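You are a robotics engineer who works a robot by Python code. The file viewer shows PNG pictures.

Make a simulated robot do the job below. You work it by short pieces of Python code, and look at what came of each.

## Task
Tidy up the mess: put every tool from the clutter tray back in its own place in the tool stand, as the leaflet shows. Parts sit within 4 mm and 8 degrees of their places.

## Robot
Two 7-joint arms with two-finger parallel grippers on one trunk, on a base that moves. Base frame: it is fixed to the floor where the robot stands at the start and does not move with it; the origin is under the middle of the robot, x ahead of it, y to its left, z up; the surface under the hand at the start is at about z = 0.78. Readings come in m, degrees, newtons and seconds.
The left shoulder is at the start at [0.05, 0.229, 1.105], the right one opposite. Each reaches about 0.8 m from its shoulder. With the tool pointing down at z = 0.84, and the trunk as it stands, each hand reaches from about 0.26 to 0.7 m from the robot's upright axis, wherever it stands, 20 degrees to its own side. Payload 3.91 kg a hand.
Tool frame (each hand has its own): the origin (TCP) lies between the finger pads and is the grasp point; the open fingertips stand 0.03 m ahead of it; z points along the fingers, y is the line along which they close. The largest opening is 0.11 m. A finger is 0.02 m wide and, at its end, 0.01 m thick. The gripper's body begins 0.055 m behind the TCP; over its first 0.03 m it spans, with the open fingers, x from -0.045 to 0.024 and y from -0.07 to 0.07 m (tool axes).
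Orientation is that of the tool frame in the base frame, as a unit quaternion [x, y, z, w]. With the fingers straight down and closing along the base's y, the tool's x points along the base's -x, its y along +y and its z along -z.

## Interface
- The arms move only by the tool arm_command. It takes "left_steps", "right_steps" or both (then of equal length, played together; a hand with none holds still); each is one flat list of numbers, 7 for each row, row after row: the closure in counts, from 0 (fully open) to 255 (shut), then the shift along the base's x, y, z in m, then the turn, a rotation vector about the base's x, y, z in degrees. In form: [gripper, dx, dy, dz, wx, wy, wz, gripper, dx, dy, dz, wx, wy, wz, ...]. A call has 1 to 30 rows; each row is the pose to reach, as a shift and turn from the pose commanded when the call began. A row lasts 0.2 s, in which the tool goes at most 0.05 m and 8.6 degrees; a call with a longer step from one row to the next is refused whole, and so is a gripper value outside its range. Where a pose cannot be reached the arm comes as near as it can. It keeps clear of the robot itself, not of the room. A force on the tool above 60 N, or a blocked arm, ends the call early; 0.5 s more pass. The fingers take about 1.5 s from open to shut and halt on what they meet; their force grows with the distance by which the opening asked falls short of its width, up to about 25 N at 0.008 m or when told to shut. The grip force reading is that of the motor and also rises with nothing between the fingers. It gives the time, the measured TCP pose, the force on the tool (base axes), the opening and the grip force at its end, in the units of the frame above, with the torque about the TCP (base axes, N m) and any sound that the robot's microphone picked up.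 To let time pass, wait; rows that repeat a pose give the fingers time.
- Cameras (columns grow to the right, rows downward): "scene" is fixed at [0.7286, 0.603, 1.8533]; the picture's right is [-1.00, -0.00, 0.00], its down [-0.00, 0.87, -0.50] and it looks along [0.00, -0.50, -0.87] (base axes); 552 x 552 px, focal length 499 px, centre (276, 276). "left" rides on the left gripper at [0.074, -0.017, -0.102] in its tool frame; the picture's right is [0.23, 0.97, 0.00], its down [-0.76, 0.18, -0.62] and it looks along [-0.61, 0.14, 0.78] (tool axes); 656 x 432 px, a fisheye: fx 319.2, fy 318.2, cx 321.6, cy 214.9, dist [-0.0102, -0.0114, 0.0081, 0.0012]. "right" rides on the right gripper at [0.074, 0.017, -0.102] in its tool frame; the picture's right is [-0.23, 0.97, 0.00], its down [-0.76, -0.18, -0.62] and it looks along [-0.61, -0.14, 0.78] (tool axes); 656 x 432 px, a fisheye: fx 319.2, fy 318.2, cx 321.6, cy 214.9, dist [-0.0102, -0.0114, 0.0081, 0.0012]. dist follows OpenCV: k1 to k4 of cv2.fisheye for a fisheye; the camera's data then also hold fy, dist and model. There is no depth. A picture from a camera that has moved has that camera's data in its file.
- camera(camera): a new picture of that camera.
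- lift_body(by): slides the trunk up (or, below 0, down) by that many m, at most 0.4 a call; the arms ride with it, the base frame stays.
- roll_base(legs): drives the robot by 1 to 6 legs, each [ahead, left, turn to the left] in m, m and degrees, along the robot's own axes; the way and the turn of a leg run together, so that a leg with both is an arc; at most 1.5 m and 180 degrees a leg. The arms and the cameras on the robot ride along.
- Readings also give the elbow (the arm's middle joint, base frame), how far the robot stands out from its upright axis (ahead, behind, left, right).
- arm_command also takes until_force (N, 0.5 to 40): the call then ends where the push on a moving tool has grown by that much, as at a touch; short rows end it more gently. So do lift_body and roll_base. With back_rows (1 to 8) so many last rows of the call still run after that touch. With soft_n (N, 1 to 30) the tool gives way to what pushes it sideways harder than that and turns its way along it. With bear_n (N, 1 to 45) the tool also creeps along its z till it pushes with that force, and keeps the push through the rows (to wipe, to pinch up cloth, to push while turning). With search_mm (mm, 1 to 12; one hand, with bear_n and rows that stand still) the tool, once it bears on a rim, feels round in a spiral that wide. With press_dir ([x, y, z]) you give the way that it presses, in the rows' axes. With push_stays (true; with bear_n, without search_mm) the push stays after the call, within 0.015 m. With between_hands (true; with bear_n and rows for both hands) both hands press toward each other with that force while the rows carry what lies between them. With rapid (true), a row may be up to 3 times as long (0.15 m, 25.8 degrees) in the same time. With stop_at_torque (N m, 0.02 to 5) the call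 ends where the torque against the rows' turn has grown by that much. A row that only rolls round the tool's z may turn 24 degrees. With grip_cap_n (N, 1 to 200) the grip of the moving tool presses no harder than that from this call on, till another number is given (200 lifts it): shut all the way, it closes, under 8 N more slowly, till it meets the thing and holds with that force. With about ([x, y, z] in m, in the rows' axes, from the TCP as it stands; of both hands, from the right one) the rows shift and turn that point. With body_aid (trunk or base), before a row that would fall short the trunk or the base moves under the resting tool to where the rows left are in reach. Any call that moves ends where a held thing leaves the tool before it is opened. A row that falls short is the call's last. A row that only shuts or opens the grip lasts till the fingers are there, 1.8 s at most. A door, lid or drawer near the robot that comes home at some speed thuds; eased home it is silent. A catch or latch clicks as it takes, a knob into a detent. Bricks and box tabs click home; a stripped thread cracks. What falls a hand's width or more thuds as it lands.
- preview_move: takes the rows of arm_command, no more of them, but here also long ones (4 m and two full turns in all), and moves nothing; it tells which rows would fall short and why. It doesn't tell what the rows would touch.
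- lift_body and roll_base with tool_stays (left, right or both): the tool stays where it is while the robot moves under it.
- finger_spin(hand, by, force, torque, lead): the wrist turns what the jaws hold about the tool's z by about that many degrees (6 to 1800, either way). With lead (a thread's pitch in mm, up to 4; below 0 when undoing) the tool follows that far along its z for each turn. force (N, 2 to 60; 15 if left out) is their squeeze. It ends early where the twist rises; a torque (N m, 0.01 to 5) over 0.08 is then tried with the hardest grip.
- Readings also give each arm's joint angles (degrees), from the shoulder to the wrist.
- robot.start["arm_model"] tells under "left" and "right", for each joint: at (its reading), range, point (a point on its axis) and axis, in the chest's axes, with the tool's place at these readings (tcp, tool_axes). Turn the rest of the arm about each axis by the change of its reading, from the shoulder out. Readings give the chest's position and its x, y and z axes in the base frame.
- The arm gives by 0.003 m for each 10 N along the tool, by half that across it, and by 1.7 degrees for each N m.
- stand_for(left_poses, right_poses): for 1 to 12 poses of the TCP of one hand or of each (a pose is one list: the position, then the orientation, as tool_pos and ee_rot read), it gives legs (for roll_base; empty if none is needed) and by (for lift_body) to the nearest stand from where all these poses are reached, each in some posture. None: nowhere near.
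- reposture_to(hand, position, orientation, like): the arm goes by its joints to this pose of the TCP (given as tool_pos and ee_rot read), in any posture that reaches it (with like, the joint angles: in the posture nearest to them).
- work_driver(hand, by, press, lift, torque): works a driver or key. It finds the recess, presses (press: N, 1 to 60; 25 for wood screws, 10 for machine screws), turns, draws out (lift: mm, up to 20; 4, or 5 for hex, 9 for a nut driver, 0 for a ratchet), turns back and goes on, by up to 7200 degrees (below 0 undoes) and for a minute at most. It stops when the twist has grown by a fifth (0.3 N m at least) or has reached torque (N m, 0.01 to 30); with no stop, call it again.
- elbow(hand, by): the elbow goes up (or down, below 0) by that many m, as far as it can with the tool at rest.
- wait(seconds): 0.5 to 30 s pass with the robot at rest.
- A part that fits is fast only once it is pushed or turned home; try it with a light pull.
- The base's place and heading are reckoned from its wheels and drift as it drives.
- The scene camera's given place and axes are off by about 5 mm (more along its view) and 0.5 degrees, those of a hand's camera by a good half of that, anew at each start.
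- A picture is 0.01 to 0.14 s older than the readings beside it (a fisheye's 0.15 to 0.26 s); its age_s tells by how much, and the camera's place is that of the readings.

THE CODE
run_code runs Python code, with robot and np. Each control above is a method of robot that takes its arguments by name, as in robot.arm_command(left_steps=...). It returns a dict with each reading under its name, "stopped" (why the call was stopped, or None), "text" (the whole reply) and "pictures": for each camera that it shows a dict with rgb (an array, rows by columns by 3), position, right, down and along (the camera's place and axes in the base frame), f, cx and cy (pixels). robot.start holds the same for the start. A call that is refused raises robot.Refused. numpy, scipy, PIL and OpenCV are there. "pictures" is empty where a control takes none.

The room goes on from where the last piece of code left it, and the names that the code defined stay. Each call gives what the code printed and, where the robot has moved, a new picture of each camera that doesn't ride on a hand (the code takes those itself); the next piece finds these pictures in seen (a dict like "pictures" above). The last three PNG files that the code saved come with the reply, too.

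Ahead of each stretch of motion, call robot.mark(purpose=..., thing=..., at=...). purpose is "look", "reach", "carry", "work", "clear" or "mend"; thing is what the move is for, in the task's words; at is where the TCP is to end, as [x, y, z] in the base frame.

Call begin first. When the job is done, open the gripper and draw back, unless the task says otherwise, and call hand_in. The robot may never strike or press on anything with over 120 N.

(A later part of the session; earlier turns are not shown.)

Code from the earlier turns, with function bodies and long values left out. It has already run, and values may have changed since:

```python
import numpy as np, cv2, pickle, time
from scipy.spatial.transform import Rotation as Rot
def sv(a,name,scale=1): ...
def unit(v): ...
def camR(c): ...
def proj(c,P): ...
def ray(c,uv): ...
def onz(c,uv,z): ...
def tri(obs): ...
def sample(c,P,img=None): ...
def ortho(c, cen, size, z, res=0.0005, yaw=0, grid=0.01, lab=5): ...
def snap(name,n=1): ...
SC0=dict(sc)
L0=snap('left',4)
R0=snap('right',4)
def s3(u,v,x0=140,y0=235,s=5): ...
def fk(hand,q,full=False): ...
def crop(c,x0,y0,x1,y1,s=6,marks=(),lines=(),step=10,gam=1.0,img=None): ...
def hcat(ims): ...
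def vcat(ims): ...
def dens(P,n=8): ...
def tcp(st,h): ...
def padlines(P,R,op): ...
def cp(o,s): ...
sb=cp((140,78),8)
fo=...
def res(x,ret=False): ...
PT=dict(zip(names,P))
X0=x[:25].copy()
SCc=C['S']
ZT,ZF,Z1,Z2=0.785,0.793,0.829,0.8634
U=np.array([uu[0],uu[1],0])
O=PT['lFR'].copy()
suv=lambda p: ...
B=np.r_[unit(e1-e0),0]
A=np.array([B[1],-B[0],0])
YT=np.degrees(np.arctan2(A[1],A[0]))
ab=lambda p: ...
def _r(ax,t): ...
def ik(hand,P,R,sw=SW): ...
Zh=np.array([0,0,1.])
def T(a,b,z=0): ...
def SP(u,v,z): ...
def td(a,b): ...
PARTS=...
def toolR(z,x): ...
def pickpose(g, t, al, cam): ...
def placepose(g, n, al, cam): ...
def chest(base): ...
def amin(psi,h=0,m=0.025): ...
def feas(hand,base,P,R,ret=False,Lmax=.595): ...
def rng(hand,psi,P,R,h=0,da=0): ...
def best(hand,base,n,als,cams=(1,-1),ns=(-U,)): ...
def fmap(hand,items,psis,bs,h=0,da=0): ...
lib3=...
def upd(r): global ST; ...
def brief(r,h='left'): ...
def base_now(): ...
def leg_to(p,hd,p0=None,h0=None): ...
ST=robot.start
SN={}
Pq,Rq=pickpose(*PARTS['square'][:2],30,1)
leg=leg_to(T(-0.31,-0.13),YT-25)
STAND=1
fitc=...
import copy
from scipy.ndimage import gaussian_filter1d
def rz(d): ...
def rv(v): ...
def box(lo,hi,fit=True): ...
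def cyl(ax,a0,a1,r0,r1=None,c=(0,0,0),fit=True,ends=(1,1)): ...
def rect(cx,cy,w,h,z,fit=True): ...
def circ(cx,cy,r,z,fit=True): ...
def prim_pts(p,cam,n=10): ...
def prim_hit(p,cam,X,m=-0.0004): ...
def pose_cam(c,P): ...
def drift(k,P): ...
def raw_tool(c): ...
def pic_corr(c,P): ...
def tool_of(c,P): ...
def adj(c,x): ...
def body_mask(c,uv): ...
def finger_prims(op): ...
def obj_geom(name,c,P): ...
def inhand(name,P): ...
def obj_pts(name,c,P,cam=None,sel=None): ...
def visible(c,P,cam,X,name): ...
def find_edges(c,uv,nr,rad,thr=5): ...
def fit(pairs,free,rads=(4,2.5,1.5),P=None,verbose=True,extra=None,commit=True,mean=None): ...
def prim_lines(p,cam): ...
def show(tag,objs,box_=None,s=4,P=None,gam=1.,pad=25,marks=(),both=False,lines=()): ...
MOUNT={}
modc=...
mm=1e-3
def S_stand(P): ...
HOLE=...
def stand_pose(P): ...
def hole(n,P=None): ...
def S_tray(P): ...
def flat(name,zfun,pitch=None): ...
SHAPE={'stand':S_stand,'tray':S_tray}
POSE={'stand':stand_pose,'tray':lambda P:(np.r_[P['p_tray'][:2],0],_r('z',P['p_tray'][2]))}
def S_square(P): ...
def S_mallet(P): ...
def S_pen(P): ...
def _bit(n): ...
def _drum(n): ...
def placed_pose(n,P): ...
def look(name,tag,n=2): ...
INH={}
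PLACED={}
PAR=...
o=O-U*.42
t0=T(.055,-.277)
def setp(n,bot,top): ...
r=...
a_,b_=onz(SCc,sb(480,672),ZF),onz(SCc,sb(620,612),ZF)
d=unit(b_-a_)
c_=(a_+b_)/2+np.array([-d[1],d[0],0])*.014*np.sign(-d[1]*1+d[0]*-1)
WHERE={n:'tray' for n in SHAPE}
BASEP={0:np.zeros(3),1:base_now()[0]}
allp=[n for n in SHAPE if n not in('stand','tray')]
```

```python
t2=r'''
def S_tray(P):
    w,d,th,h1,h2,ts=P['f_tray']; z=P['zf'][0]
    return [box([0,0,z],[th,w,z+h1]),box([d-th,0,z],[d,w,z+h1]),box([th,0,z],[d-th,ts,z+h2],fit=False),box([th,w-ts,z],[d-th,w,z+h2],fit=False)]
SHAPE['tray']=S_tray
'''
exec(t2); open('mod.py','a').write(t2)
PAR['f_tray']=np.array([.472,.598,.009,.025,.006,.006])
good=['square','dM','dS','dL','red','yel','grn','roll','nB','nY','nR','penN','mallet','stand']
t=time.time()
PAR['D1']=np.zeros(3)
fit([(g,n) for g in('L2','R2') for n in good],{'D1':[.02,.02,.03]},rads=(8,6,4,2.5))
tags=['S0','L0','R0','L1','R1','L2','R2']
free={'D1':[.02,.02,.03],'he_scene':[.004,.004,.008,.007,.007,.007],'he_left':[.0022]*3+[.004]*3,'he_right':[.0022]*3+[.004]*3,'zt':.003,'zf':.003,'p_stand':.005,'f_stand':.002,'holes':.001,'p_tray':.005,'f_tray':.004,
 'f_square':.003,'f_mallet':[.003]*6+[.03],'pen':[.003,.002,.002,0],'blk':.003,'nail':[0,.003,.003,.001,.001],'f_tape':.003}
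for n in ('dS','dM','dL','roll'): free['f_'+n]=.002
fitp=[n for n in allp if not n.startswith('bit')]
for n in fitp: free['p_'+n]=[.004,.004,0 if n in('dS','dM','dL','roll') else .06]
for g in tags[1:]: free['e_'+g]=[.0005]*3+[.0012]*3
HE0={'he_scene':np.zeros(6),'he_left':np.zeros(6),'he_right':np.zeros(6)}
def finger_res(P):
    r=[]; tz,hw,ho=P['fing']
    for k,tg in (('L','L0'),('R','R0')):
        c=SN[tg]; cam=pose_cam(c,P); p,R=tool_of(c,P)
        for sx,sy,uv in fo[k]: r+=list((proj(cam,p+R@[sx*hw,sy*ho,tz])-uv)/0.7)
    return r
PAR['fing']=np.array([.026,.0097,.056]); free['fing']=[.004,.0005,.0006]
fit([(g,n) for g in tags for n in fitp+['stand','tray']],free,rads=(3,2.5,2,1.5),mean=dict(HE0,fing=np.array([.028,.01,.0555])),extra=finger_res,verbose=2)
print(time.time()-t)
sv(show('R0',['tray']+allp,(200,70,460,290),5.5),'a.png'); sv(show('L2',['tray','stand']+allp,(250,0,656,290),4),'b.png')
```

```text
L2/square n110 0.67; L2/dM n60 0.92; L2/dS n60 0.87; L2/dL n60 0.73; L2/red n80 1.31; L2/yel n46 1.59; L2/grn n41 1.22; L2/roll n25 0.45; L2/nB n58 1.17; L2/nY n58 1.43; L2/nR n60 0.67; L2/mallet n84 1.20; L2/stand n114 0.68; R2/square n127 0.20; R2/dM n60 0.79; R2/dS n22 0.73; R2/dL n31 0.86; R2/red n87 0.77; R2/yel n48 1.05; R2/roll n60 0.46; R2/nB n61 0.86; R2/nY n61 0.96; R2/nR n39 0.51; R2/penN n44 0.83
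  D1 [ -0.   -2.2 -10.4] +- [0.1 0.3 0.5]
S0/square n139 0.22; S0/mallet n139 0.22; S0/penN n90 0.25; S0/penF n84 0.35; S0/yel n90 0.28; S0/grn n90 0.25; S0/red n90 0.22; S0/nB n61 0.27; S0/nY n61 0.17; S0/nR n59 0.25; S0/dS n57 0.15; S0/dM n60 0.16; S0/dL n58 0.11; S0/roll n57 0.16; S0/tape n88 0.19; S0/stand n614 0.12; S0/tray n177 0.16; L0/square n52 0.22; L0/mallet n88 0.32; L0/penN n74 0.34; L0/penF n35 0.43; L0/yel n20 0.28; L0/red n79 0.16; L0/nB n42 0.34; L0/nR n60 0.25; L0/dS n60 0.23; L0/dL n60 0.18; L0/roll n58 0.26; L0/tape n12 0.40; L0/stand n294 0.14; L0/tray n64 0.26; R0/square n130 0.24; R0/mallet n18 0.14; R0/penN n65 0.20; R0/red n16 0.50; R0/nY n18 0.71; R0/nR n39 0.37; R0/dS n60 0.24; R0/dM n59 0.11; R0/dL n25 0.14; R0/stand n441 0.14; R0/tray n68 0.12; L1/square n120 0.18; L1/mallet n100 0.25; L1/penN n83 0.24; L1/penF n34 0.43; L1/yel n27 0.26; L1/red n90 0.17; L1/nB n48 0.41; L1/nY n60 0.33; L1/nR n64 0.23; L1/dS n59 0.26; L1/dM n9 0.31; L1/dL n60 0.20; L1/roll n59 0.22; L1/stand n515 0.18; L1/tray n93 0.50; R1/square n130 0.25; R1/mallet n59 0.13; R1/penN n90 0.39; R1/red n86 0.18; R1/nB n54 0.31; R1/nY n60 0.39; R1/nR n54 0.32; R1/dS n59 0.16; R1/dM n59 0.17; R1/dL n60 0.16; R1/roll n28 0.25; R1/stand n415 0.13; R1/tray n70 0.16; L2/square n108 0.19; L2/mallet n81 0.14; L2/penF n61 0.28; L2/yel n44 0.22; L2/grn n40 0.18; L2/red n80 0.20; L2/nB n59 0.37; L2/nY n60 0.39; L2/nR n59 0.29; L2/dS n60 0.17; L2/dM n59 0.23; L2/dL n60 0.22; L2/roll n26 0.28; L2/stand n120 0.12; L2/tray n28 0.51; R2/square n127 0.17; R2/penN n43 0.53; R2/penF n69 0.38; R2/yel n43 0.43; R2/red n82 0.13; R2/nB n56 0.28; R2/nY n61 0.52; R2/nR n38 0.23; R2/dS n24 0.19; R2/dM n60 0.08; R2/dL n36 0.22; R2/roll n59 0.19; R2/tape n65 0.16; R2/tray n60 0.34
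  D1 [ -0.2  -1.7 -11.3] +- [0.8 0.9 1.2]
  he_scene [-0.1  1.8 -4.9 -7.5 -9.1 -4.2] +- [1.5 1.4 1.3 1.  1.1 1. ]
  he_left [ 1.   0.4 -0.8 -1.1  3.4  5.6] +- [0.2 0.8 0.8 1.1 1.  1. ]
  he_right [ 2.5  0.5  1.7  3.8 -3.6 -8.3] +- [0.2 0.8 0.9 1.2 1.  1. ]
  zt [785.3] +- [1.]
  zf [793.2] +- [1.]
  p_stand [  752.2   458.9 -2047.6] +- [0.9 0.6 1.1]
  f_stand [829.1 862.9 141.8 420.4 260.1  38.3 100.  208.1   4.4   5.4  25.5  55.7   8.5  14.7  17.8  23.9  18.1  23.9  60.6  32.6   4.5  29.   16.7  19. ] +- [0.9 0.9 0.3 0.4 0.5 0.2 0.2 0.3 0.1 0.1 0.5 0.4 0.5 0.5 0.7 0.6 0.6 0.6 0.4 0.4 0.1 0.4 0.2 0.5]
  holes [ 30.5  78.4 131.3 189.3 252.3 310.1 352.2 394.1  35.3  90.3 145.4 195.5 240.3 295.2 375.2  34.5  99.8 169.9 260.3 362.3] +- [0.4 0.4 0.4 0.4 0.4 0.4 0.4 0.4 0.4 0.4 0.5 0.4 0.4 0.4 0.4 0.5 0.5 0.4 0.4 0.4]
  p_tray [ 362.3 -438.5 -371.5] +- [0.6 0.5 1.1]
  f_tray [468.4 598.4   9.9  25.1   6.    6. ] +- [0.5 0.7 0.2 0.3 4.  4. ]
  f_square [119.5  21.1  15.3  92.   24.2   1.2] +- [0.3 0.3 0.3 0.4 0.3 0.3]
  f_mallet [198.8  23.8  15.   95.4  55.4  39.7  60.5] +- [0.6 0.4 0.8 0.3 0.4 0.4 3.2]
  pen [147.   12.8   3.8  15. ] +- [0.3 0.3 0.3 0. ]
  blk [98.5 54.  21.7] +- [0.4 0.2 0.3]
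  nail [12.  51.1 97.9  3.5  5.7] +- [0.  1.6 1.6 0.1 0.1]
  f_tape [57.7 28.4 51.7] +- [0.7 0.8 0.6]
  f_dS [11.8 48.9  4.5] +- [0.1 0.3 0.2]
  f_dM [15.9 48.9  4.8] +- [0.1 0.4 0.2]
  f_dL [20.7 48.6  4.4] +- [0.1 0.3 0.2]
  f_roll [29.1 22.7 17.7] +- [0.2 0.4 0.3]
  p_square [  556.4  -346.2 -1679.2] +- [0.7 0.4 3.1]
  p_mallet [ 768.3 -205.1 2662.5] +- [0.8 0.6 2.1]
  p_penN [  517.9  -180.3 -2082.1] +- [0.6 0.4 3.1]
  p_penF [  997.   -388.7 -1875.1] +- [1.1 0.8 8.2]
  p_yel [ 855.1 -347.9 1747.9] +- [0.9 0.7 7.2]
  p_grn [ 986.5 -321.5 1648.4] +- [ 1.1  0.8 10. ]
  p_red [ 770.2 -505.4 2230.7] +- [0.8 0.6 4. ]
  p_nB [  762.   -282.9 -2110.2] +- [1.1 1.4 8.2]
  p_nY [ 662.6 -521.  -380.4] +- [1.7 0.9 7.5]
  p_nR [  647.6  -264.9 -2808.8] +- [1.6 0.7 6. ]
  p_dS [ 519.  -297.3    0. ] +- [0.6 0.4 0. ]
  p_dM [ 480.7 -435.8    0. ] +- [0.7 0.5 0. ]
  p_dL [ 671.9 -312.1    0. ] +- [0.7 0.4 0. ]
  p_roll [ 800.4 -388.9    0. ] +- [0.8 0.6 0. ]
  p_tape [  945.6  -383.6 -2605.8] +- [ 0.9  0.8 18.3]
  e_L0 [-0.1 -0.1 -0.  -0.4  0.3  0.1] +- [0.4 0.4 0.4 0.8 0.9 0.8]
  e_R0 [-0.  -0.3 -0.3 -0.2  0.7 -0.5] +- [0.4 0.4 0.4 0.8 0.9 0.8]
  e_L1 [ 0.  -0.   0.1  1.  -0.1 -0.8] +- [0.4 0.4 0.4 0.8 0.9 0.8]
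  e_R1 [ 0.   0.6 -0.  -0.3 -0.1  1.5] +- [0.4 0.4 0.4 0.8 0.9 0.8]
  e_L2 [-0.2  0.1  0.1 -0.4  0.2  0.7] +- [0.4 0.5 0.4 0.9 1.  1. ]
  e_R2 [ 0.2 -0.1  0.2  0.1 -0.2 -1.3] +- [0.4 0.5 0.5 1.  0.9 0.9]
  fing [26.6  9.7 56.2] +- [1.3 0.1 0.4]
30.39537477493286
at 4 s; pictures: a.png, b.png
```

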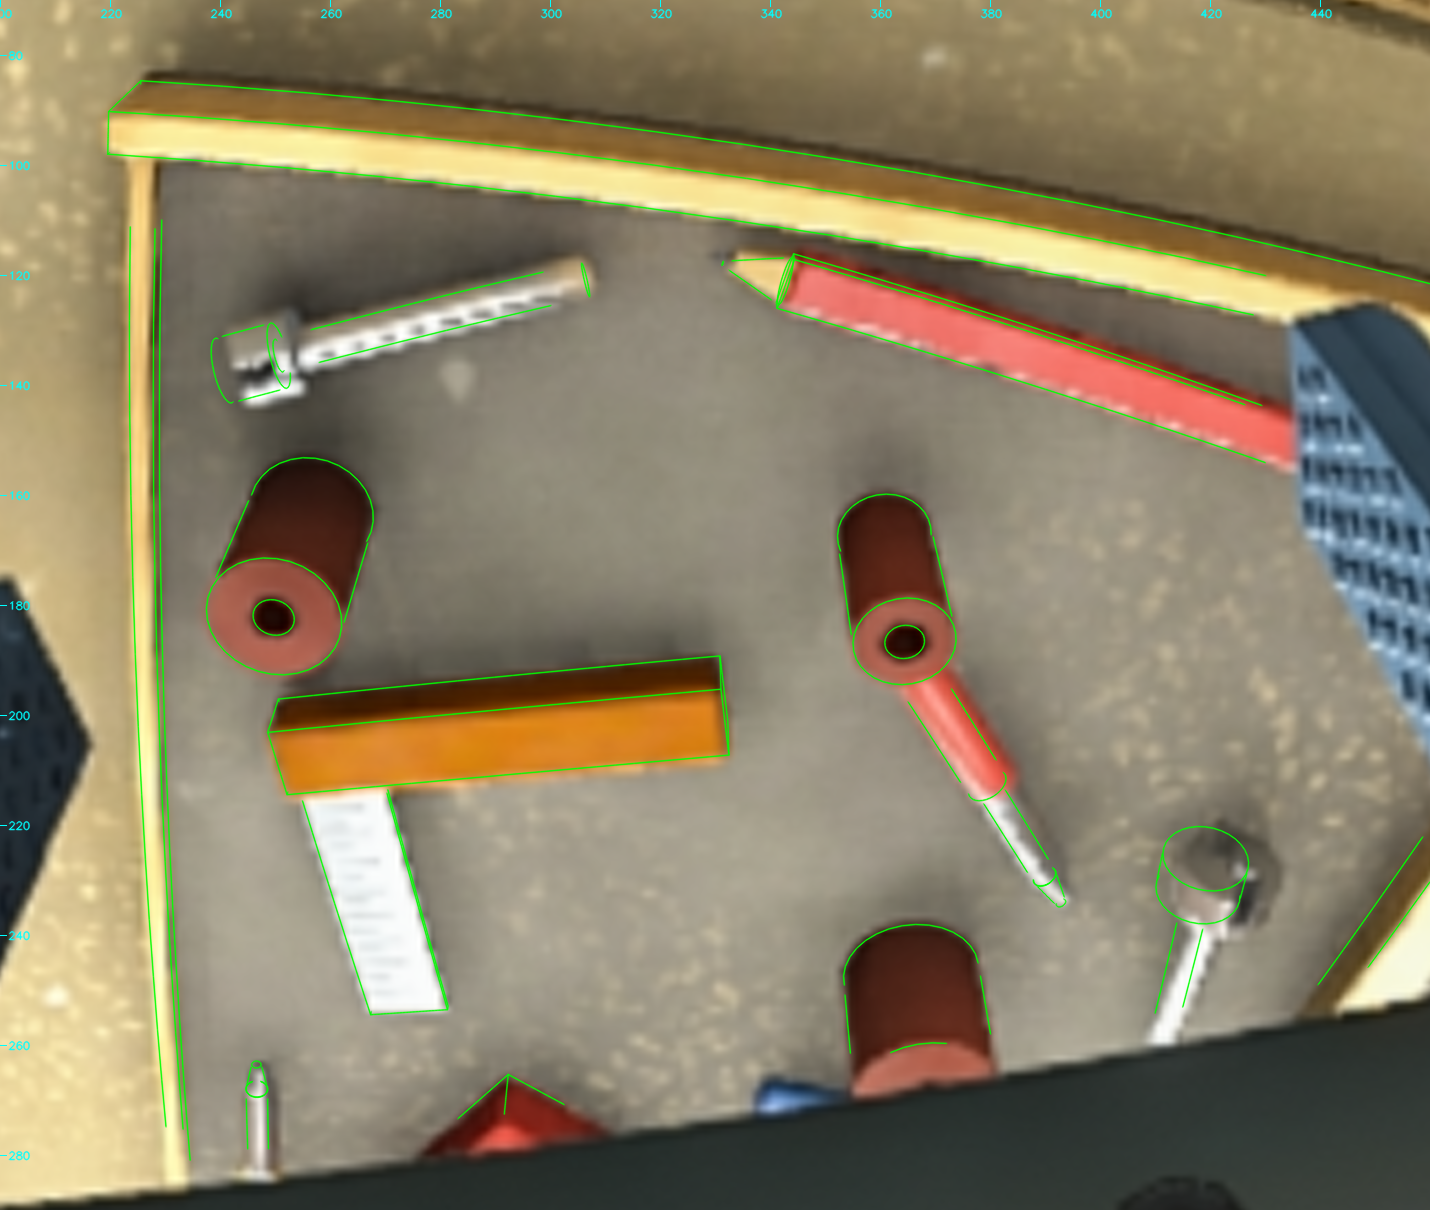

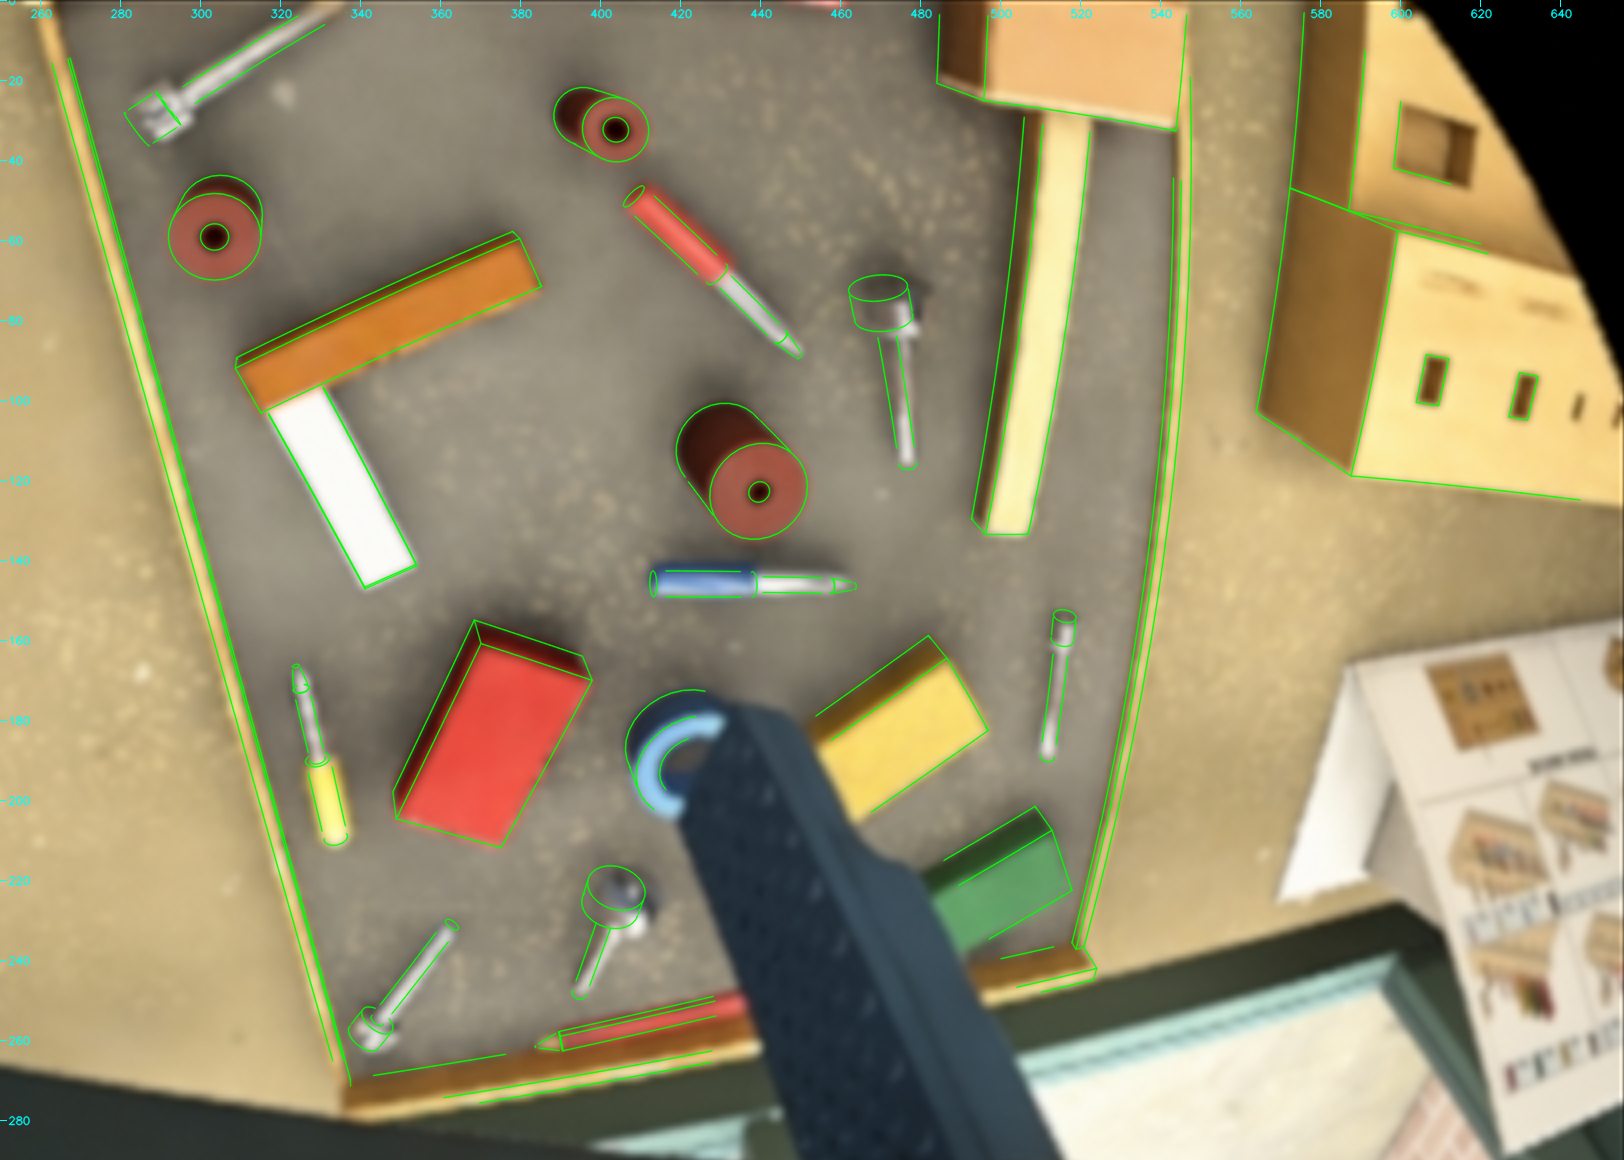

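```python
fit2=r'''
def find_edges(c,uv,nr,rad,thr=5):
    s=np.arange(-rad-3,rad+3.01,.25); tn=np.c_[-nr[:,1],nr[:,0]]; pr=0
    if 'lin' not in c: c['lin']=((np.asarray(c['rgb'],np.float32)/255)**2.0).astype(np.float32)
    for k in (-1,0,1):
        q=(uv[:,None]+s[None,:,None]*nr[:,None]+k*.8*tn[:,None]-.5).astype(np.float32); pr=pr+cv2.remap(c['lin'],q[...,0],q[...,1],cv2.INTER_CUBIC)/3
    g=np.linalg.norm(gaussian_filter1d(pr,2.5,axis=1,order=1),axis=2)*4
    gn=g*128/np.sqrt(np.maximum(gaussian_filter1d(pr.mean(2),5,axis=1),.004))
    pk=np.zeros_like(g,bool); pk[:,1:-1]=(g[:,1:-1]>=g[:,:-2])&(g[:,1:-1]>g[:,2:]); pk&=np.abs(s)<=rad
    sc=np.where(pk,np.sqrt(gn)*np.exp(-.5*(s/(.75*rad))**2),0); i=np.clip(sc.argmax(1),1,len(s)-2); j=np.arange(len(uv))
    a,b,d=g[j,i-1],g[j,i],g[j,i+1]; off=s[i]+.25*np.clip(.5*(a-d)/np.minimum(a-2*b+d,-1e-9),-1,1)
    return off,(sc.max(1)>0)&(gn[j,i]>thr),gn[j,i]
'''
exec(fit2); open('fit.py','a').write(fit2)
movc=r'''
TIP=0.029
def cur(h,tag=None):
    """TCP now, in the world frame (from a fitted picture, if given)"""
    if tag: return tool_of(SN[tag],PAR)
    p,R=tcp(ST,h); dp,dR=drift(STAND,PAR); return dR@p+dp,dR@R
def cnt(op): return float(np.clip(round(255*(1-op/.11)),0,255))
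def path(start,wps,v=.042,w=7.4,blend=4):
    """wps: (P,R,grip counts[,speed factor]); returns rows of (P,R,g)"""
    K=20; Ps=[start[0]]; q0=Rot.from_matrix(start[1]); Qs=[q0.as_quat()]; Gs=[start[2]]; p0,g0=start[0],start[2]
    for wp in wps:
        q1=Rot.from_matrix(wp[1]); d=(q1*q0.inv()).as_rotvec(); f=wp[3] if len(wp)>3 else 1
        n=max(int(np.ceil(K*max(np.linalg.norm(wp[0]-p0)/v,np.degrees(np.linalg.norm(d))/w)/f)),2); t=np.arange(1,n+1)/n
        Ps+=list(p0+t[:,None]*(wp[0]-p0)); Gs+=list(g0+t*(wp[2]-g0)); Qs+=list((Rot.from_rotvec(t[:,None]*d)*q0).as_quat()); p0,q0,g0=wp[0],q1,wp[2]
    Qs=np.array(Qs)
    for i in range(1,len(Qs)):
        if Qs[i]@Qs[i-1]<0: Qs[i]*=-1
    X=np.c_[np.array(Ps),Qs,Gs]; m=max(int(blend*K),3); k=np.hanning(m+2)[1:-1]; k/=k.sum()
    X=np.vstack([np.tile(X[0],(m-1,1)),X,np.tile(X[-1],(m-1,1))]); Y=np.stack([np.convolve(X[:,j],k,'valid') for j in range(8)],1)
    a,b=int(m*.12),len(Y)-1-int(m*.12); n=max(int(np.ceil((b-a)/K)),1); idx=np.round(np.linspace(a,b,n+1)[1:]).astype(int); Y=Y[idx]; Y[-1]=X[-1]
    return [(y[:3],Rot.from_quat(y[3:7]).as_matrix(),y[7]) for y in Y]
def to_steps(start,rows):
    dp,dR=drift(STAND,PAR); out=[]; pv=np.zeros(3)
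    for P,R,g in rows:
        r=Rot.from_matrix(dR.T@R@start[1].T@dR).as_rotvec(); n=np.linalg.norm(r)
        if n>1e-6:
            r2=r*(1-2*np.pi/n)
            if np.linalg.norm(r2-pv)<np.linalg.norm(r-pv): r=r2
        pv=r; out+=[float(round(g))]+[round(float(x),5) for x in dR.T@(P-start[0])]+[round(float(x),3) for x in np.degrees(r)]
    return out
def sdf(p,X):
    if p['k']=='box':
        q=np.abs(X-(p['lo']+p['hi'])/2)-(p['hi']-p['lo'])/2
    elif p['k']=='cyl':
        a=p['ax']; o=X-p['c']; q=np.c_[np.hypot(o[:,(a+1)%3],o[:,(a+2)%3])-max(p['r0'],p['r1']),np.abs(o[:,a]-(p['a0']+p['a1'])/2)-(p['a1']-p['a0'])/2]
    else: return np.full(len(X),9.)
    return np.linalg.norm(np.maximum(q,0),axis=1)+np.minimum(q.max(1),0)
def surf(p,d=.004):
    if p['k']=='box':
        g=[np.linspace(a,b,max(2,int((b-a)/d)+2)) for a,b in zip(p['lo'],p['hi'])]; X=np.stack(np.meshgrid(*g),-1).reshape(-1,3); return X[sdf(p,X)>-1e-6]
    if p['k']=='cyl':
        a=p['ax']; E=np.eye(3); th=np.linspace(0,2*np.pi,max(8,int(6.3*p['r0']/d)),endpoint=False); e=np.cos(th)[:,None]*E[(a+1)%3]+np.sin(th)[:,None]*E[(a+2)%3]
        return np.vstack([p['c']+(p['a0']+t*(p['a1']-p['a0']))*E[a]+(p['r0']+t*(p['r1']-p['r0']))*e for t in np.linspace(0,1,int((p['a1']-p['a0'])/d)+2)])
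    return np.zeros((0,3))
_GB={}
def grip_pts(h,op):
    if h not in _GB:
        Rm,pm=MOUNT[h]
        _GB[h]={'body':np.vstack([surf(box([-.024,-.07,-.125],[.024,.07,-.055]),.007),surf(box([-.045,-.035,-.125],[-.024,.035,-.066]),.007)]),
         'wrist':np.vstack([surf(cyl(2,-.245,-.125,.05),.01),surf(cyl(2,-.235,-.15,.062),.012)]),
         'cam':np.vstack([surf(box([-.017,-.017,-.034],[.017,.017,.003]),.006)@Rm.T+pm,np.linspace(pm+[0,0,-.02],[.04,pm[1],-.15],8)])}
    f=np.vstack([surf(box([-.01,op/2,z0],[.01,op/2+th,z1])) for z0,z1,th in ((.006,TIP,.010),(-.055,.006,.019))])
    return dict(_GB[h],fing=np.vstack([f,f*[1,-1,1]]))
def world_objs(skip=()):
    out={}
    for n,s in WHERE.items():
        if n in skip or s not in('tray','stand'): continue
        p,R=POSE[n](PAR) if s=='tray' else placed_pose(n,PAR); out[n]=(p,R,SHAPE[n](PAR))
    Rt=np.c_[A,B,Zh]; p=T(0,0)
    out['table']=(p,Rt,[box([0,-.525,.7],[.7,.81,PAR['zt'][0]])]); out['floor']=(p,Rt,[box([.06,-.28,.7],[.65,.195,PAR['zf'][0]])]); out['wall']=(p,Rt,[box([.74,-3,0],[1,3,3])])
    out.update(EXTRA); return out
def clearance(h,rows,skip=(),held=None,lim=.012,opmin=0,sub=2):
    W=world_objs(skip); best={}; hp=None
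    if held:
        p,R=inhand(held,PAR); hp=np.vstack([surf(q) for q in SHAPE[held](PAR)])@R.T+p
    rr=[]
    for i,(a,b) in enumerate(zip([rows[0]]+rows[:-1],rows)):
        for t in (np.arange(sub)+1)/sub: rr.append((i,a[0]+t*(b[0]-a[0]),rv(t*Rot.from_matrix(b[1]@a[1].T).as_rotvec())@a[1],a[2]+t*(b[2]-a[2])))
    for i,P,R,g in rr:
        G=grip_pts(h,max(.11*(1-g/255),opmin))
        if held: G['held']=hp
        for k,X in G.items():
            X=X@R.T+P; c=X.mean(0); rad=np.linalg.norm(X-c,axis=1).max()
            for n,(p,Rn,pr) in W.items():
                for q in pr:
                    if sdf(q,((c-p)@Rn)[None])[0]>rad+lim: continue
                    d=sdf(q,(X-p)@Rn).min()
                    if d<lim and d<best.get((k,n),(9,))[0]: best[(k,n)]=(d,i+1)
    print('clear:',', '.join('%s-%s %.1f@%d'%(k,n,d*1e3,i) for (k,n),(d,i) in sorted(best.items(),key=lambda x:x[1])) or 'all over %.0f mm'%(lim*1e3),'(%d rows)'%len(rows))
def plan(h,wps,tag=None,skip=(),held=None,check=True,lim=.012,opmin=None,**kw):
    s=cur(h,tag)+(GRIP[h],); rows=path(s,wps,**kw); st=to_steps(s,rows)
    if check:
        clearance(h,rows,skip,held,lim,ST[h+'_opening'] if (held and opmin is None) else (opmin or 0))
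        a=np.array(st).reshape(-1,7); a=a if len(a)<=30 else a[np.round(np.linspace(0,len(a)-1,30)).astype(int)]
        print(robot.preview_move(**{h+'_steps':a.ravel().tolist()})['text'])
    return dict(h=h,rows=rows,steps=st,start=s)
def run(pl,**kw):
    h=pl['h']; rows=pl['rows']; s=pl['start']; n=int(np.ceil(len(rows)/30)); m=int(np.ceil(len(rows)/n))
    for i in range(0,len(rows),m):
        r=upd(robot.arm_command(**{h+'_steps':to_steps(s,rows[i:i+m])},**kw)); s=rows[min(i+m,len(rows))-1]
        if r['stopped']: break
    GRIP[h]=rows[-1][2]; brief(r,h); p,R=cur(h)
    print('  off target mm',np.round((p-rows[-1][0])*1e3,1),'deg',np.round(np.degrees(Rot.from_matrix(R@rows[-1][1].T).as_rotvec()),2)); return r
def grip(h,g,rows=1,**kw):
    r=upd(robot.arm_command(**{h+'_steps':[g,0,0,0,0,0,0]*rows},**kw)); GRIP[h]=g; brief(r,h); return r
def mark(purpose,thing,at):
    dp,dR=drift(STAND,PAR); robot.mark(purpose=purpose,thing=thing,at=[round(float(x),4) for x in dR.T@(np.asarray(at)-dp)])
def grasp_long(n,s0,clear,al,cam=1):
    """tool pose with the fingers' lowest corner at s0 along the part, clear above the floor"""
    p,R=POSE[n](PAR); a=np.radians(al); Rt=R@toolR([-np.sin(a),0,-np.cos(a)],[cam,0,0]); c=p+R@[s0,0,0]; c=c+R[:,2]*(PAR['zf'][0]+clear-c[2])/R[2,2]
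    return c-Rt@[cam*.01*(1 if al>=0 else -1),0,TIP],Rt
def set_inhand(n,h,tag=None,tp=None):
    tp,tR=tp or cur(h,tag); p,R=POSE[n](PAR); p=tR.T@(p-tp); R=tR.T@R
    g=np.array([0,0,.02]); cpart=R.T@(g-p)
    if n in('dS','dM','dL','roll'): p[1]=0
    else:
        j=np.argmax(np.abs(R[1])); e=np.array([0,np.sign(R[1,j]),0]); w=np.cross(R[:,j],e); R=rv(w)@R; cpart[j]=0; g0=g.copy(); p=g-R@(cpart); p[1]=0
    INH[n]=(p,R,g); PAR['h_'+n]=np.zeros(6); WHERE[n]=h
def place_R(az=180):
    """long part upright; az: direction (deg from the stand's u axis) in which its lying top face looks"""
    n=np.array([np.cos(np.radians(az)),np.sin(np.radians(az)),0]); return np.c_[Zh,np.cross(n,Zh),n]
def place_tool(n,hl,height,Rp):
    """tool pose that has the part's origin so high over its hole"""
    p,R=inhand(n,PAR); Rw=stand_pose(PAR)[1]@Rp; Rt=Rw@R.T; return hole(hl)+[0,0,height]-Rt@p,Rt
def drive(pts,**kw):
    """pts: (a,b,psi) in the table frame"""
    global STAND
    dp,dR=drift(STAND,PAR); yw=np.degrees(np.arctan2(dR[1,0],dR[0,0])); p0,h0=base_now(); legs=[]
    for a,b,psi in pts:
        p=dR.T@(T(a,b)-dp); hd=psi+YT-yw; legs.append(leg_to(p,hd,p0,h0)); p0,h0=p,hd
    print('legs',legs); r=upd(robot.roll_base(legs=legs,**kw)); c=base_now()[0]; STAND+=1; BASEP[STAND]=c
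    PAR['D%d'%STAND]=np.r_[(dR@c+dp-c)[:2],np.radians(yw)]; print('stop',r['stopped'],'base',base_w(),'chest z',r['chest position'][2])
    for k in r:
        if k not in robot.start and k!='pictures': print('  ',k,':',r[k])
    return r
def base_w():
    dp,dR=drift(STAND,PAR); p,hd=base_now(); a,b=ab(dR@p+dp); return (float(a),float(b),round(float(hd+np.degrees(np.arctan2(dR[1,0],dR[0,0]))-YT),1),round(ST['chest position'][2]-1.1034,3))
def save():
    pickle.dump(dict(PAR=PAR,INH=INH,PLACED=PLACED,WHERE=WHERE,BASEP=BASEP,STAND=STAND,MOUNT=MOUNT,GRIP=GRIP,EXTRA=EXTRA),open('state.pkl','wb'))
up=lambda z:np.array([0,0,z])
'''
exec(movc); open('mov.py','w').write(movc)
GRIP={'left':0.,'right':0.}; EXTRA={}
fit([(g,n) for g in tags for n in fitp+['stand','tray']],free,rads=(2,1.5),mean=dict(HE0,fing=np.array([.028,.01,.0555])),extra=finger_res,verbose=0)
for k in ['he_left','he_right','he_scene','zf','f_stand','f_square','f_mallet','pen','blk','f_dS','f_dM','f_dL','f_roll','nail','fing','D1']: print(k,np.round(PAR[k]*1e3,1))
print(base_w())
Pg,Rg=grasp_long('square',.081,.002,30); g=cnt(.040)
print(Pg,Rg)
pl=plan('left',[(Pg+up(.14),Rg,g),(Pg+up(.055),Rg,g)])
pl2=plan('left',[(Pg+up(.14),Rg,g),(Pg,Rg,g)])
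print(feas('left',base_w(),Pg,Rg,True))
```

```text
he_left [ 1.   0.1 -0.9 -2.5  3.6  5.7]
he_right [ 2.5  0.2  1.7  2.8 -3.7 -7.8]
he_scene [-0.6  1.2 -6.3 -7.9 -9.1 -3.5]
zf [792.7]
f_stand [829.1 863.2 141.7 420.3 260.   38.   99.9 208.    5.    6.1  26.2  56.5   9.6  15.6  19.   25.   19.4  25.   61.5  33.3   4.6  28.7  16.6  19.4]
f_square [120.2  21.9  17.   90.9  23.6   1.9]
f_mallet [199.1  23.   16.2  95.   55.3  40.1  61.4]
pen [146.6  12.4   4.1  15. ]
blk [98.7 54.4 22.7]
f_dS [12.  49.4  5.3]
f_dM [15.9 49.5  5.4]
f_dL [20.9 49.4  5.2]
f_roll [28.8 23.3 18.5]
nail [12.  50.8 98.   2.8  5.9]
fing [26.8  9.8 56.2]
D1 [ -0.3  -1.3 -12.1]
(-0.313, -0.131, -25.4, 0.101)
[ 0.5475 -0.4322  0.8249] [[-0.098  -0.9936  0.0566]
 [-0.8605  0.1132  0.4968]
 [-0.5     0.     -0.866 ]]
clear: all over 12 mm (23 rows)
every row is in reach
clear: fing-floor 2.0@25, fing-square 8.3@25, fing-table 10.1@25, fing-dM 10.9@24 (25 rows)
every row is in reach
(array([[  60.0007,    4.0353,  -66.1084,   39.2121,   45.8369, -107.9058,  161.5384],
       [  61.5409,    4.6395,  -70.9448,   39.2121,   50.8897, -106.6322,  162.7241],
       [  63.128 ,    5.1118,  -75.7996,   39.2121,   55.8809, -105.2643,  163.7811],
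       [  64.7506,    5.4483,  -80.6689,   39.2121,   60.8137, -103.8136,  164.705 ],
       [  66.3968,    5.6464,  -85.548 ,   39.2121,   65.6923, -102.2918,  165.4922],
       [  60.0007,    4.0353,  -66.1084,   39.2121, -134.1631,  107.9058,  -18.4616],
       [  61.5409,    4.6395,  -70.9448,   39.2121, -129.1103,  106.6322,  -17.2759],
       [  63.128 ,    5.1118,  -75.7996,   39.2121, -124.1191,  105.2643,  -16.2189],
       [  64.7506,    5.4483,  -80.6689,   39.2121, -119.1863,  103.8136,  -15.295 ],
       [  66.3968,    5.6464,  -85.548 ,   39.2121, -114.3077,  102.2918,  -14.5078],
       [  68.0543,    5.7043,  -90.4318,   39.2121, -109.4776,  100.7106,  -13.8594],
       [  69.7106,    5.6215,  -95.3152,   39.2121, -104.6894,   99.0816,  -13.3512],
       [  71.3535,    5.3988, -100.1929,   39.2121,  -99.9359,   97.4167,  -12.984 ],
       [  72.9707,    5.038 , -105.0599,   39.2121,  -95.2092,   95.7274,  -12.758 ],
       [  74.5503,    4.5421, -109.9118,   39.2121,  -90.5012,   94.0254,  -12.6728],
       [  76.0811,    3.9151, -114.7446,   39.2121,  -85.8034,   92.3222,  -12.7278],
       [  77.5525,    3.1619, -119.5554,   39.2121,  -81.1076,   90.6291,  -12.9221]]), array([ 60.,  65.,  70.,  75.,  80.,  60.,  65.,  70.,  75.,  80.,  85.,  90.,  95., 100., 105., 110., 115.]), array([ 7.0942,  8.3678,  8.2189,  7.295 ,  6.5078,  7.0942,  8.3678,  9.7357, 11.1864, 12.7082, 14.2894, 15.9184, 17.5833, 19.2726, 20.9746, 22.6778, 24.3709]))
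at 4 s; pictures: scene
```

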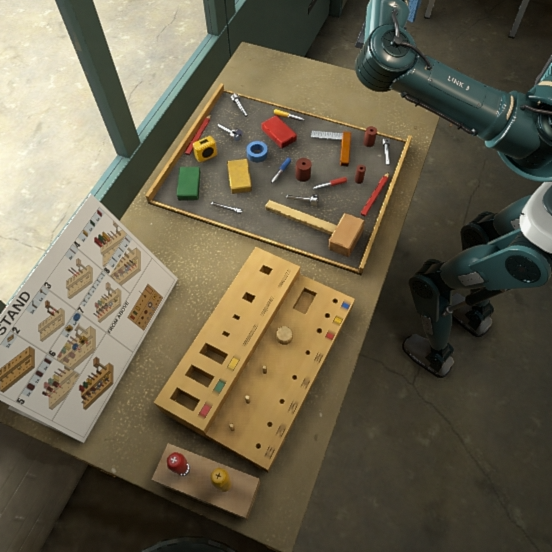

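```python
mark('reach','square',Pg)
run(pl)
look('left','sq1',3)
fit([('sq1',n) for n in ['square','dS','dL','nR','mallet','stand','red','nB','tray','dM']],{'e_sq1':[.002]*3+[.005]*3},rads=(5,3,2,1.5))
sv(show('sq1',['square','tray','stand']+allp,(60,0,620,300),2.8),'a.png')
```

```text
stop: None | pos [0.5516, -0.425, 0.8802] F [0.4, 0.1, 1.2] T [0.01, 0.01, 0.01] open 0.0403 grip 0.0 q [82.5, 8.4, -112.9, 49.3, -84.5, 96.7, -9.1] elb [0.5051, -0.2449, 1.1599] chest [0.0734, -0.1666, 1.2061]
   left joints allow a turn about the tool's z of : [160.0, -180.0]
  off target mm [0.6 0.1 0.3] deg [ 0.05  0.1  -0.21]
sq1/square n99 0.39; sq1/dS n41 0.25; sq1/dL n59 0.44; sq1/nR n21 0.57; sq1/mallet n92 0.63; sq1/stand n8 0.65; sq1/red n53 0.79; sq1/nB n51 0.68; sq1/tray n56 0.74; sq1/dM n25 0.71
  e_sq1 [ 1.2  4.7  0.5 -1.8 -2.3 -2. ] +- [0.1 0.1 0.1 0.9 1.  0.5]
at 10 s; pictures: scene, a.png
```

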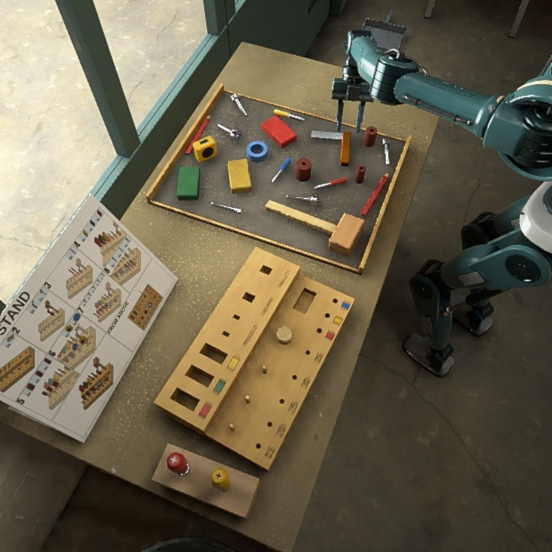

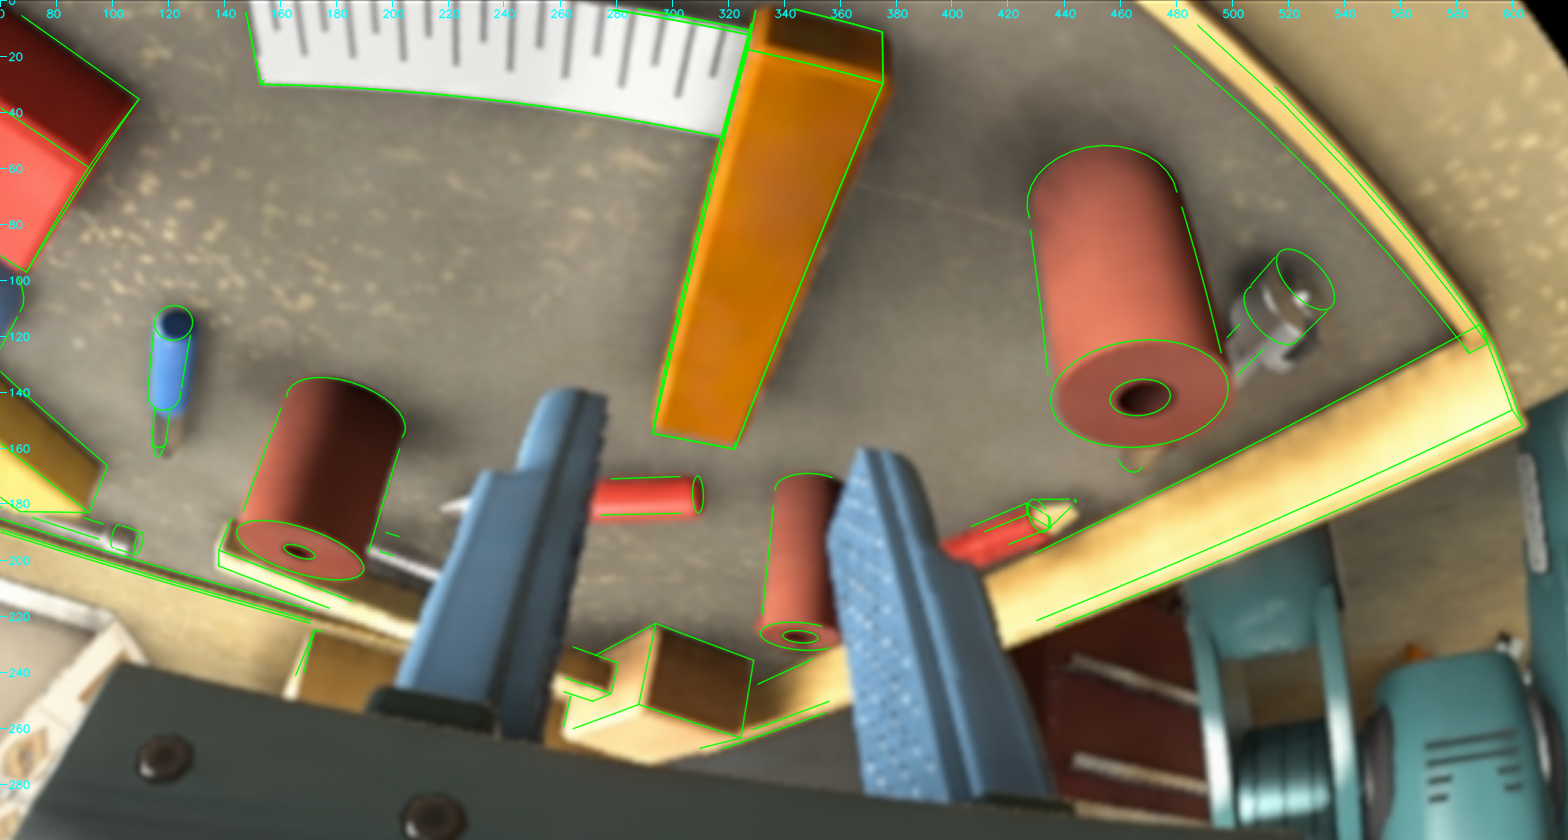

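```python
sv(hcat([crop(SN['sq1'],240,125,300,205,9,gam=.8),crop(SN['sq1'],340,145,400,225,9)]),'a.png')
tags2=tags+['sq1']; free['e_sq1']=[.0005]*3+[.0012]*3
P_a=fit([(g,n) for g in tags2 for n in fitp+['stand','tray']],free,rads=(3,2,1.5),mean=dict(HE0,fing=np.array([.028,.01,.0555])),extra=finger_res,verbose=0,commit=False)
P_b=fit([(g,n) for g in tags2 for n in fitp+['stand','tray']],free,rads=(3,2,1.5),mean=dict(HE0,fing=np.array([.028,.01,.0555])),verbose=0,commit=False)
for k in ['he_left','he_right','he_scene','zf','f_square','fing','D1','e_sq1','e_L2','e_R2','p_square']: print(k,np.round(P_a[k]*1e3,1),np.round(P_b[k]*1e3,1))
for P in (PAR,P_a,P_b):
    c=SN['sq1']; cam=pose_cam(c,P); p,R=tool_of(c,P); tz,hw,ho=P['fing']; ho=ho-.055+.0403/2
    print(np.round([proj(cam,p+R@[sx*hw,sy*ho,tz]) for sx,sy in((1,-1),(1,1),(-1,1))],1).tolist())
```

```text
he_left [ 0.6 -0.5  1.6 -2.3  3.   6.5] [-1.3  0.5  0.8 -2.8  3.   7.3]
he_right [ 2.5 -0.4  3.9  2.9 -4.3 -7. ] [ 2.3  0.5  3.5  2.6 -4.8 -5.7]
he_scene [-1.5  1.  -3.8 -8.4 -9.  -2.5] [-2.3 -1.5 -3.9 -8.9 -8.8 -1.6]
zf [790.9] [792.4]
f_square [120.4  22.1  16.3  90.2  23.7   2.3] [120.3  22.1  16.3  90.   23.7   2.2]
fing [27.4  9.6 55.6] [28.  10.  55.5]
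D1 [  0.5   0.2 -10.9] [  0.3   0.7 -11.4]
e_sq1 [ 1.1  1.1 -0.2 -0.5  0.3  0.9] [ 0.   0.4 -0.3 -0.8  0.2  1. ]
e_L2 [-0.9 -0.7  0.4 -0.8  0.6 -0.3] [-0.1 -0.1 -0.  -0.5 -0.1 -0.3]
e_R2 [-0.2 -0.4  0.1 -0.1  0.  -1.7] [ 0.  -0.3  0.2  0.1  0.  -1.5]
p_square [  558.4  -346.2 -1684.2] [  558.8  -346.9 -1684.9]
[[276.3, 141.4], [367.4, 159.8], [355.7, 193.1]]
[[278.1, 141.5], [367.5, 159.5], [355.8, 192.9]]
[[283.0, 138.2], [371.2, 156.1], [359.0, 190.6]]
at 10 s; pictures: a.png
```

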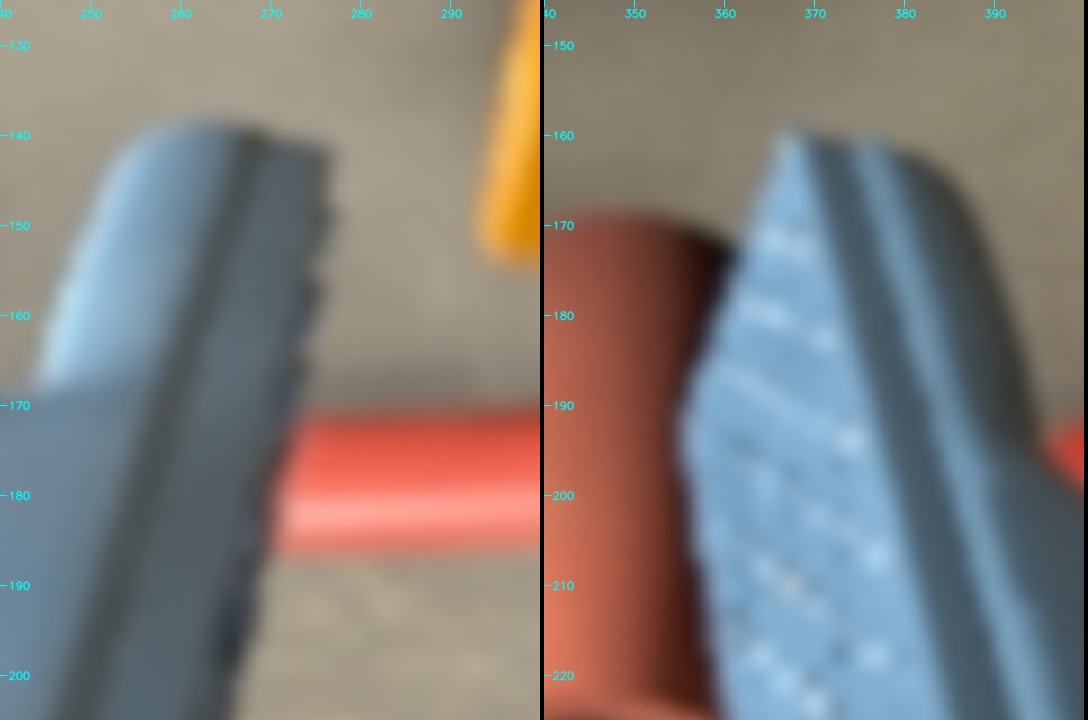

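```python
FO=[('L0',)+o for o in fo['L']]+[('R0',)+o for o in fo['R']]+[('sq1',1,-1,(276.7,141.0)),('sq1',1,1,(366.8,159.3)),('sq1',-1,1,(355.3,192.3))]
def finger_res(P):
    r=[]; tz,hw,ho=P['fing']
    for tg,sx,sy,uv in FO:
        c=SN[tg]; cam=pose_cam(c,P); p,R=tool_of(c,P)
        r+=list((proj(cam,p+R@[sx*hw,sy*(ho-.055+c['st'][c['name']+'_opening']/2),tz])-uv)/0.5)
    return r
for k in free:
    if k[:2]=='e_': free[k]=[.001]*3+[.0015]*3
MEAN=dict(HE0,fing=np.array([.028,.01,.0555]))
fit([(g,n) for g in tags2 for n in fitp+['stand','tray']],free,rads=(3,2,1.5),mean=MEAN,extra=finger_res,verbose=0)
for k in ['he_left','he_right','zf','f_square','fing','D1','e_sq1','e_L2','e_R2','p_square']: print(k,np.round(PAR[k]*1e3,1))
TIP=0.028
Pg,Rg=grasp_long('square',.081,.0025,30)
print((Pg-cur('left','sq1')[0])*1e3)
pl=plan('left',[(Pg,Rg,g,.5)],tag='sq1',blend=3)
```

```text
he_left [ 0.9 -0.   0.6 -2.5  3.7  6.3]
he_right [ 2.4 -0.   2.9  2.6 -3.8 -7.6]
zf [791.8]
f_square [120.4  22.1  16.3  90.2  23.7   2.2]
fing [26.9  9.7 55.8]
D1 [  0.5   0.4 -11.3]
e_sq1 [ 1.7  2.  -0.1 -0.7  0.4  1.2]
e_L2 [-1.4 -1.1  0.3 -0.8  0.1 -0.1]
e_R2 [-0.3 -0.9  0.4  0.3  0.3 -2. ]
p_square [  558.4  -346.  -1683.6]
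[ -0.4441  -2.2281 -56.9291]
clear: fing-floor 2.5@5, fing-square 8.6@5, fing-table 10.4@5, fing-dM 11.8@5 (5 rows)
every row is in reach
at 10 s; pictures: scene
```

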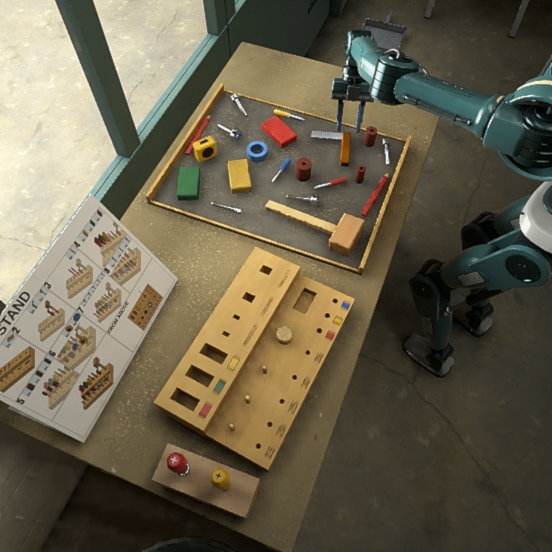

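```python
run(pl)
look('left','sq2',2)
ES=[.0012]*3+[.0015]*3
PAR['e_sq2']=PAR['e_sq1'].copy()
fit([('sq2',n) for n in ['square','dS','dL','nR','mallet','red','nB','tray','dM']],{'e_sq2':[.002]*3+[.003]*3},rads=(5,3,2,1.5))
print((Pg-cur('left','sq2')[0])*1e3)
if np.linalg.norm(Pg-cur('left','sq2')[0])<.003:
    grip('left',255); look('left','sq3',3); PAR['e_sq3']=PAR['e_sq2'].copy()
    fit([('sq3',n) for n in ['dS','dL','nR','mallet','red','nB','tray','dM']],{'e_sq3':[.002]*3+[.003]*3},rads=(5,3,2,1.5))
    sv(show('sq3',['square','tray','stand']+allp,(60,0,620,300),2.8),'a.png')
```

```text
stop: None | pos [0.552, -0.4295, 0.8372] F [1.7, 5.0, 31.0] T [0.4, 0.66, -0.05] open 0.0402 grip 0.1 q [76.3, 3.1, -113.6, 37.0, -85.9, 93.9, -14.6] elb [0.4796, -0.2601, 1.1251] chest [0.0717, -0.1659, 1.2074]
   left joints allow a turn about the tool's z of : [160.0, -180.0]
  off target mm [ 0.8 -2.8 13.7] deg [ 0.34  0.65 -0.13]
sq2/square n21 0.67; sq2/dS n17 0.26; sq2/dL n21 0.47; sq2/nR n25 0.25; sq2/mallet n30 0.55; sq2/red n27 0.22; sq2/nB n46 0.60; sq2/tray n39 0.81; sq2/dM n58 0.17
  e_sq2 [-0.3  1.   0.5 -2.8 -3.3  3. ] +- [0.1 0.1 0.1 0.9 0.9 0.9]
[ -0.916    1.1838 -14.0287]
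at 11 s; pictures: scene
```

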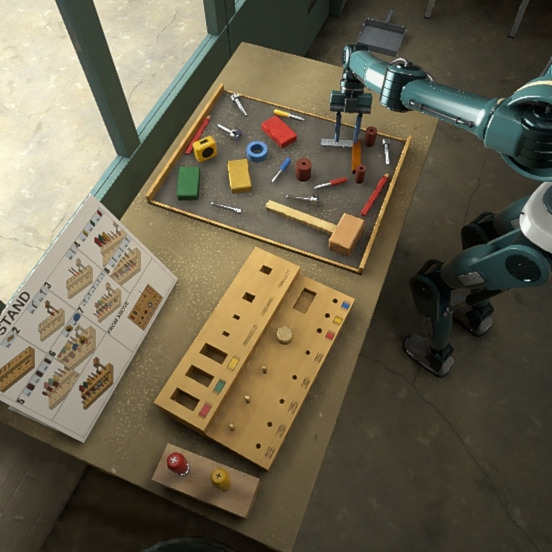

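```python
look('scene','S3',3)
sv(show('sq2',['square','tray','stand']+allp,(0,0,656,300),2.4),'a.png'); sv(show('S3',['square','tray']+allp,(300,80,410,200),7,both=True),'b.png')
look('right','R3',3); sv(crop(SN['R3'],500,20,656,200,7),'c.png')
print(np.array(pl['steps']).reshape(-1,7))
```

```text
[[162.      -0.      -0.0001  -0.0035  -0.014   -0.007    0.003 ]
 [162.      -0.0001  -0.0007  -0.0183  -0.074   -0.036    0.018 ]
 [162.      -0.0003  -0.0015  -0.0386  -0.156   -0.075    0.037 ]
 [162.      -0.0004  -0.0021  -0.0534  -0.215   -0.104    0.052 ]
 [162.      -0.0004  -0.0022  -0.0569  -0.229   -0.11     0.055 ]]
at 11 s; pictures: a.png, b.png, c.png
```

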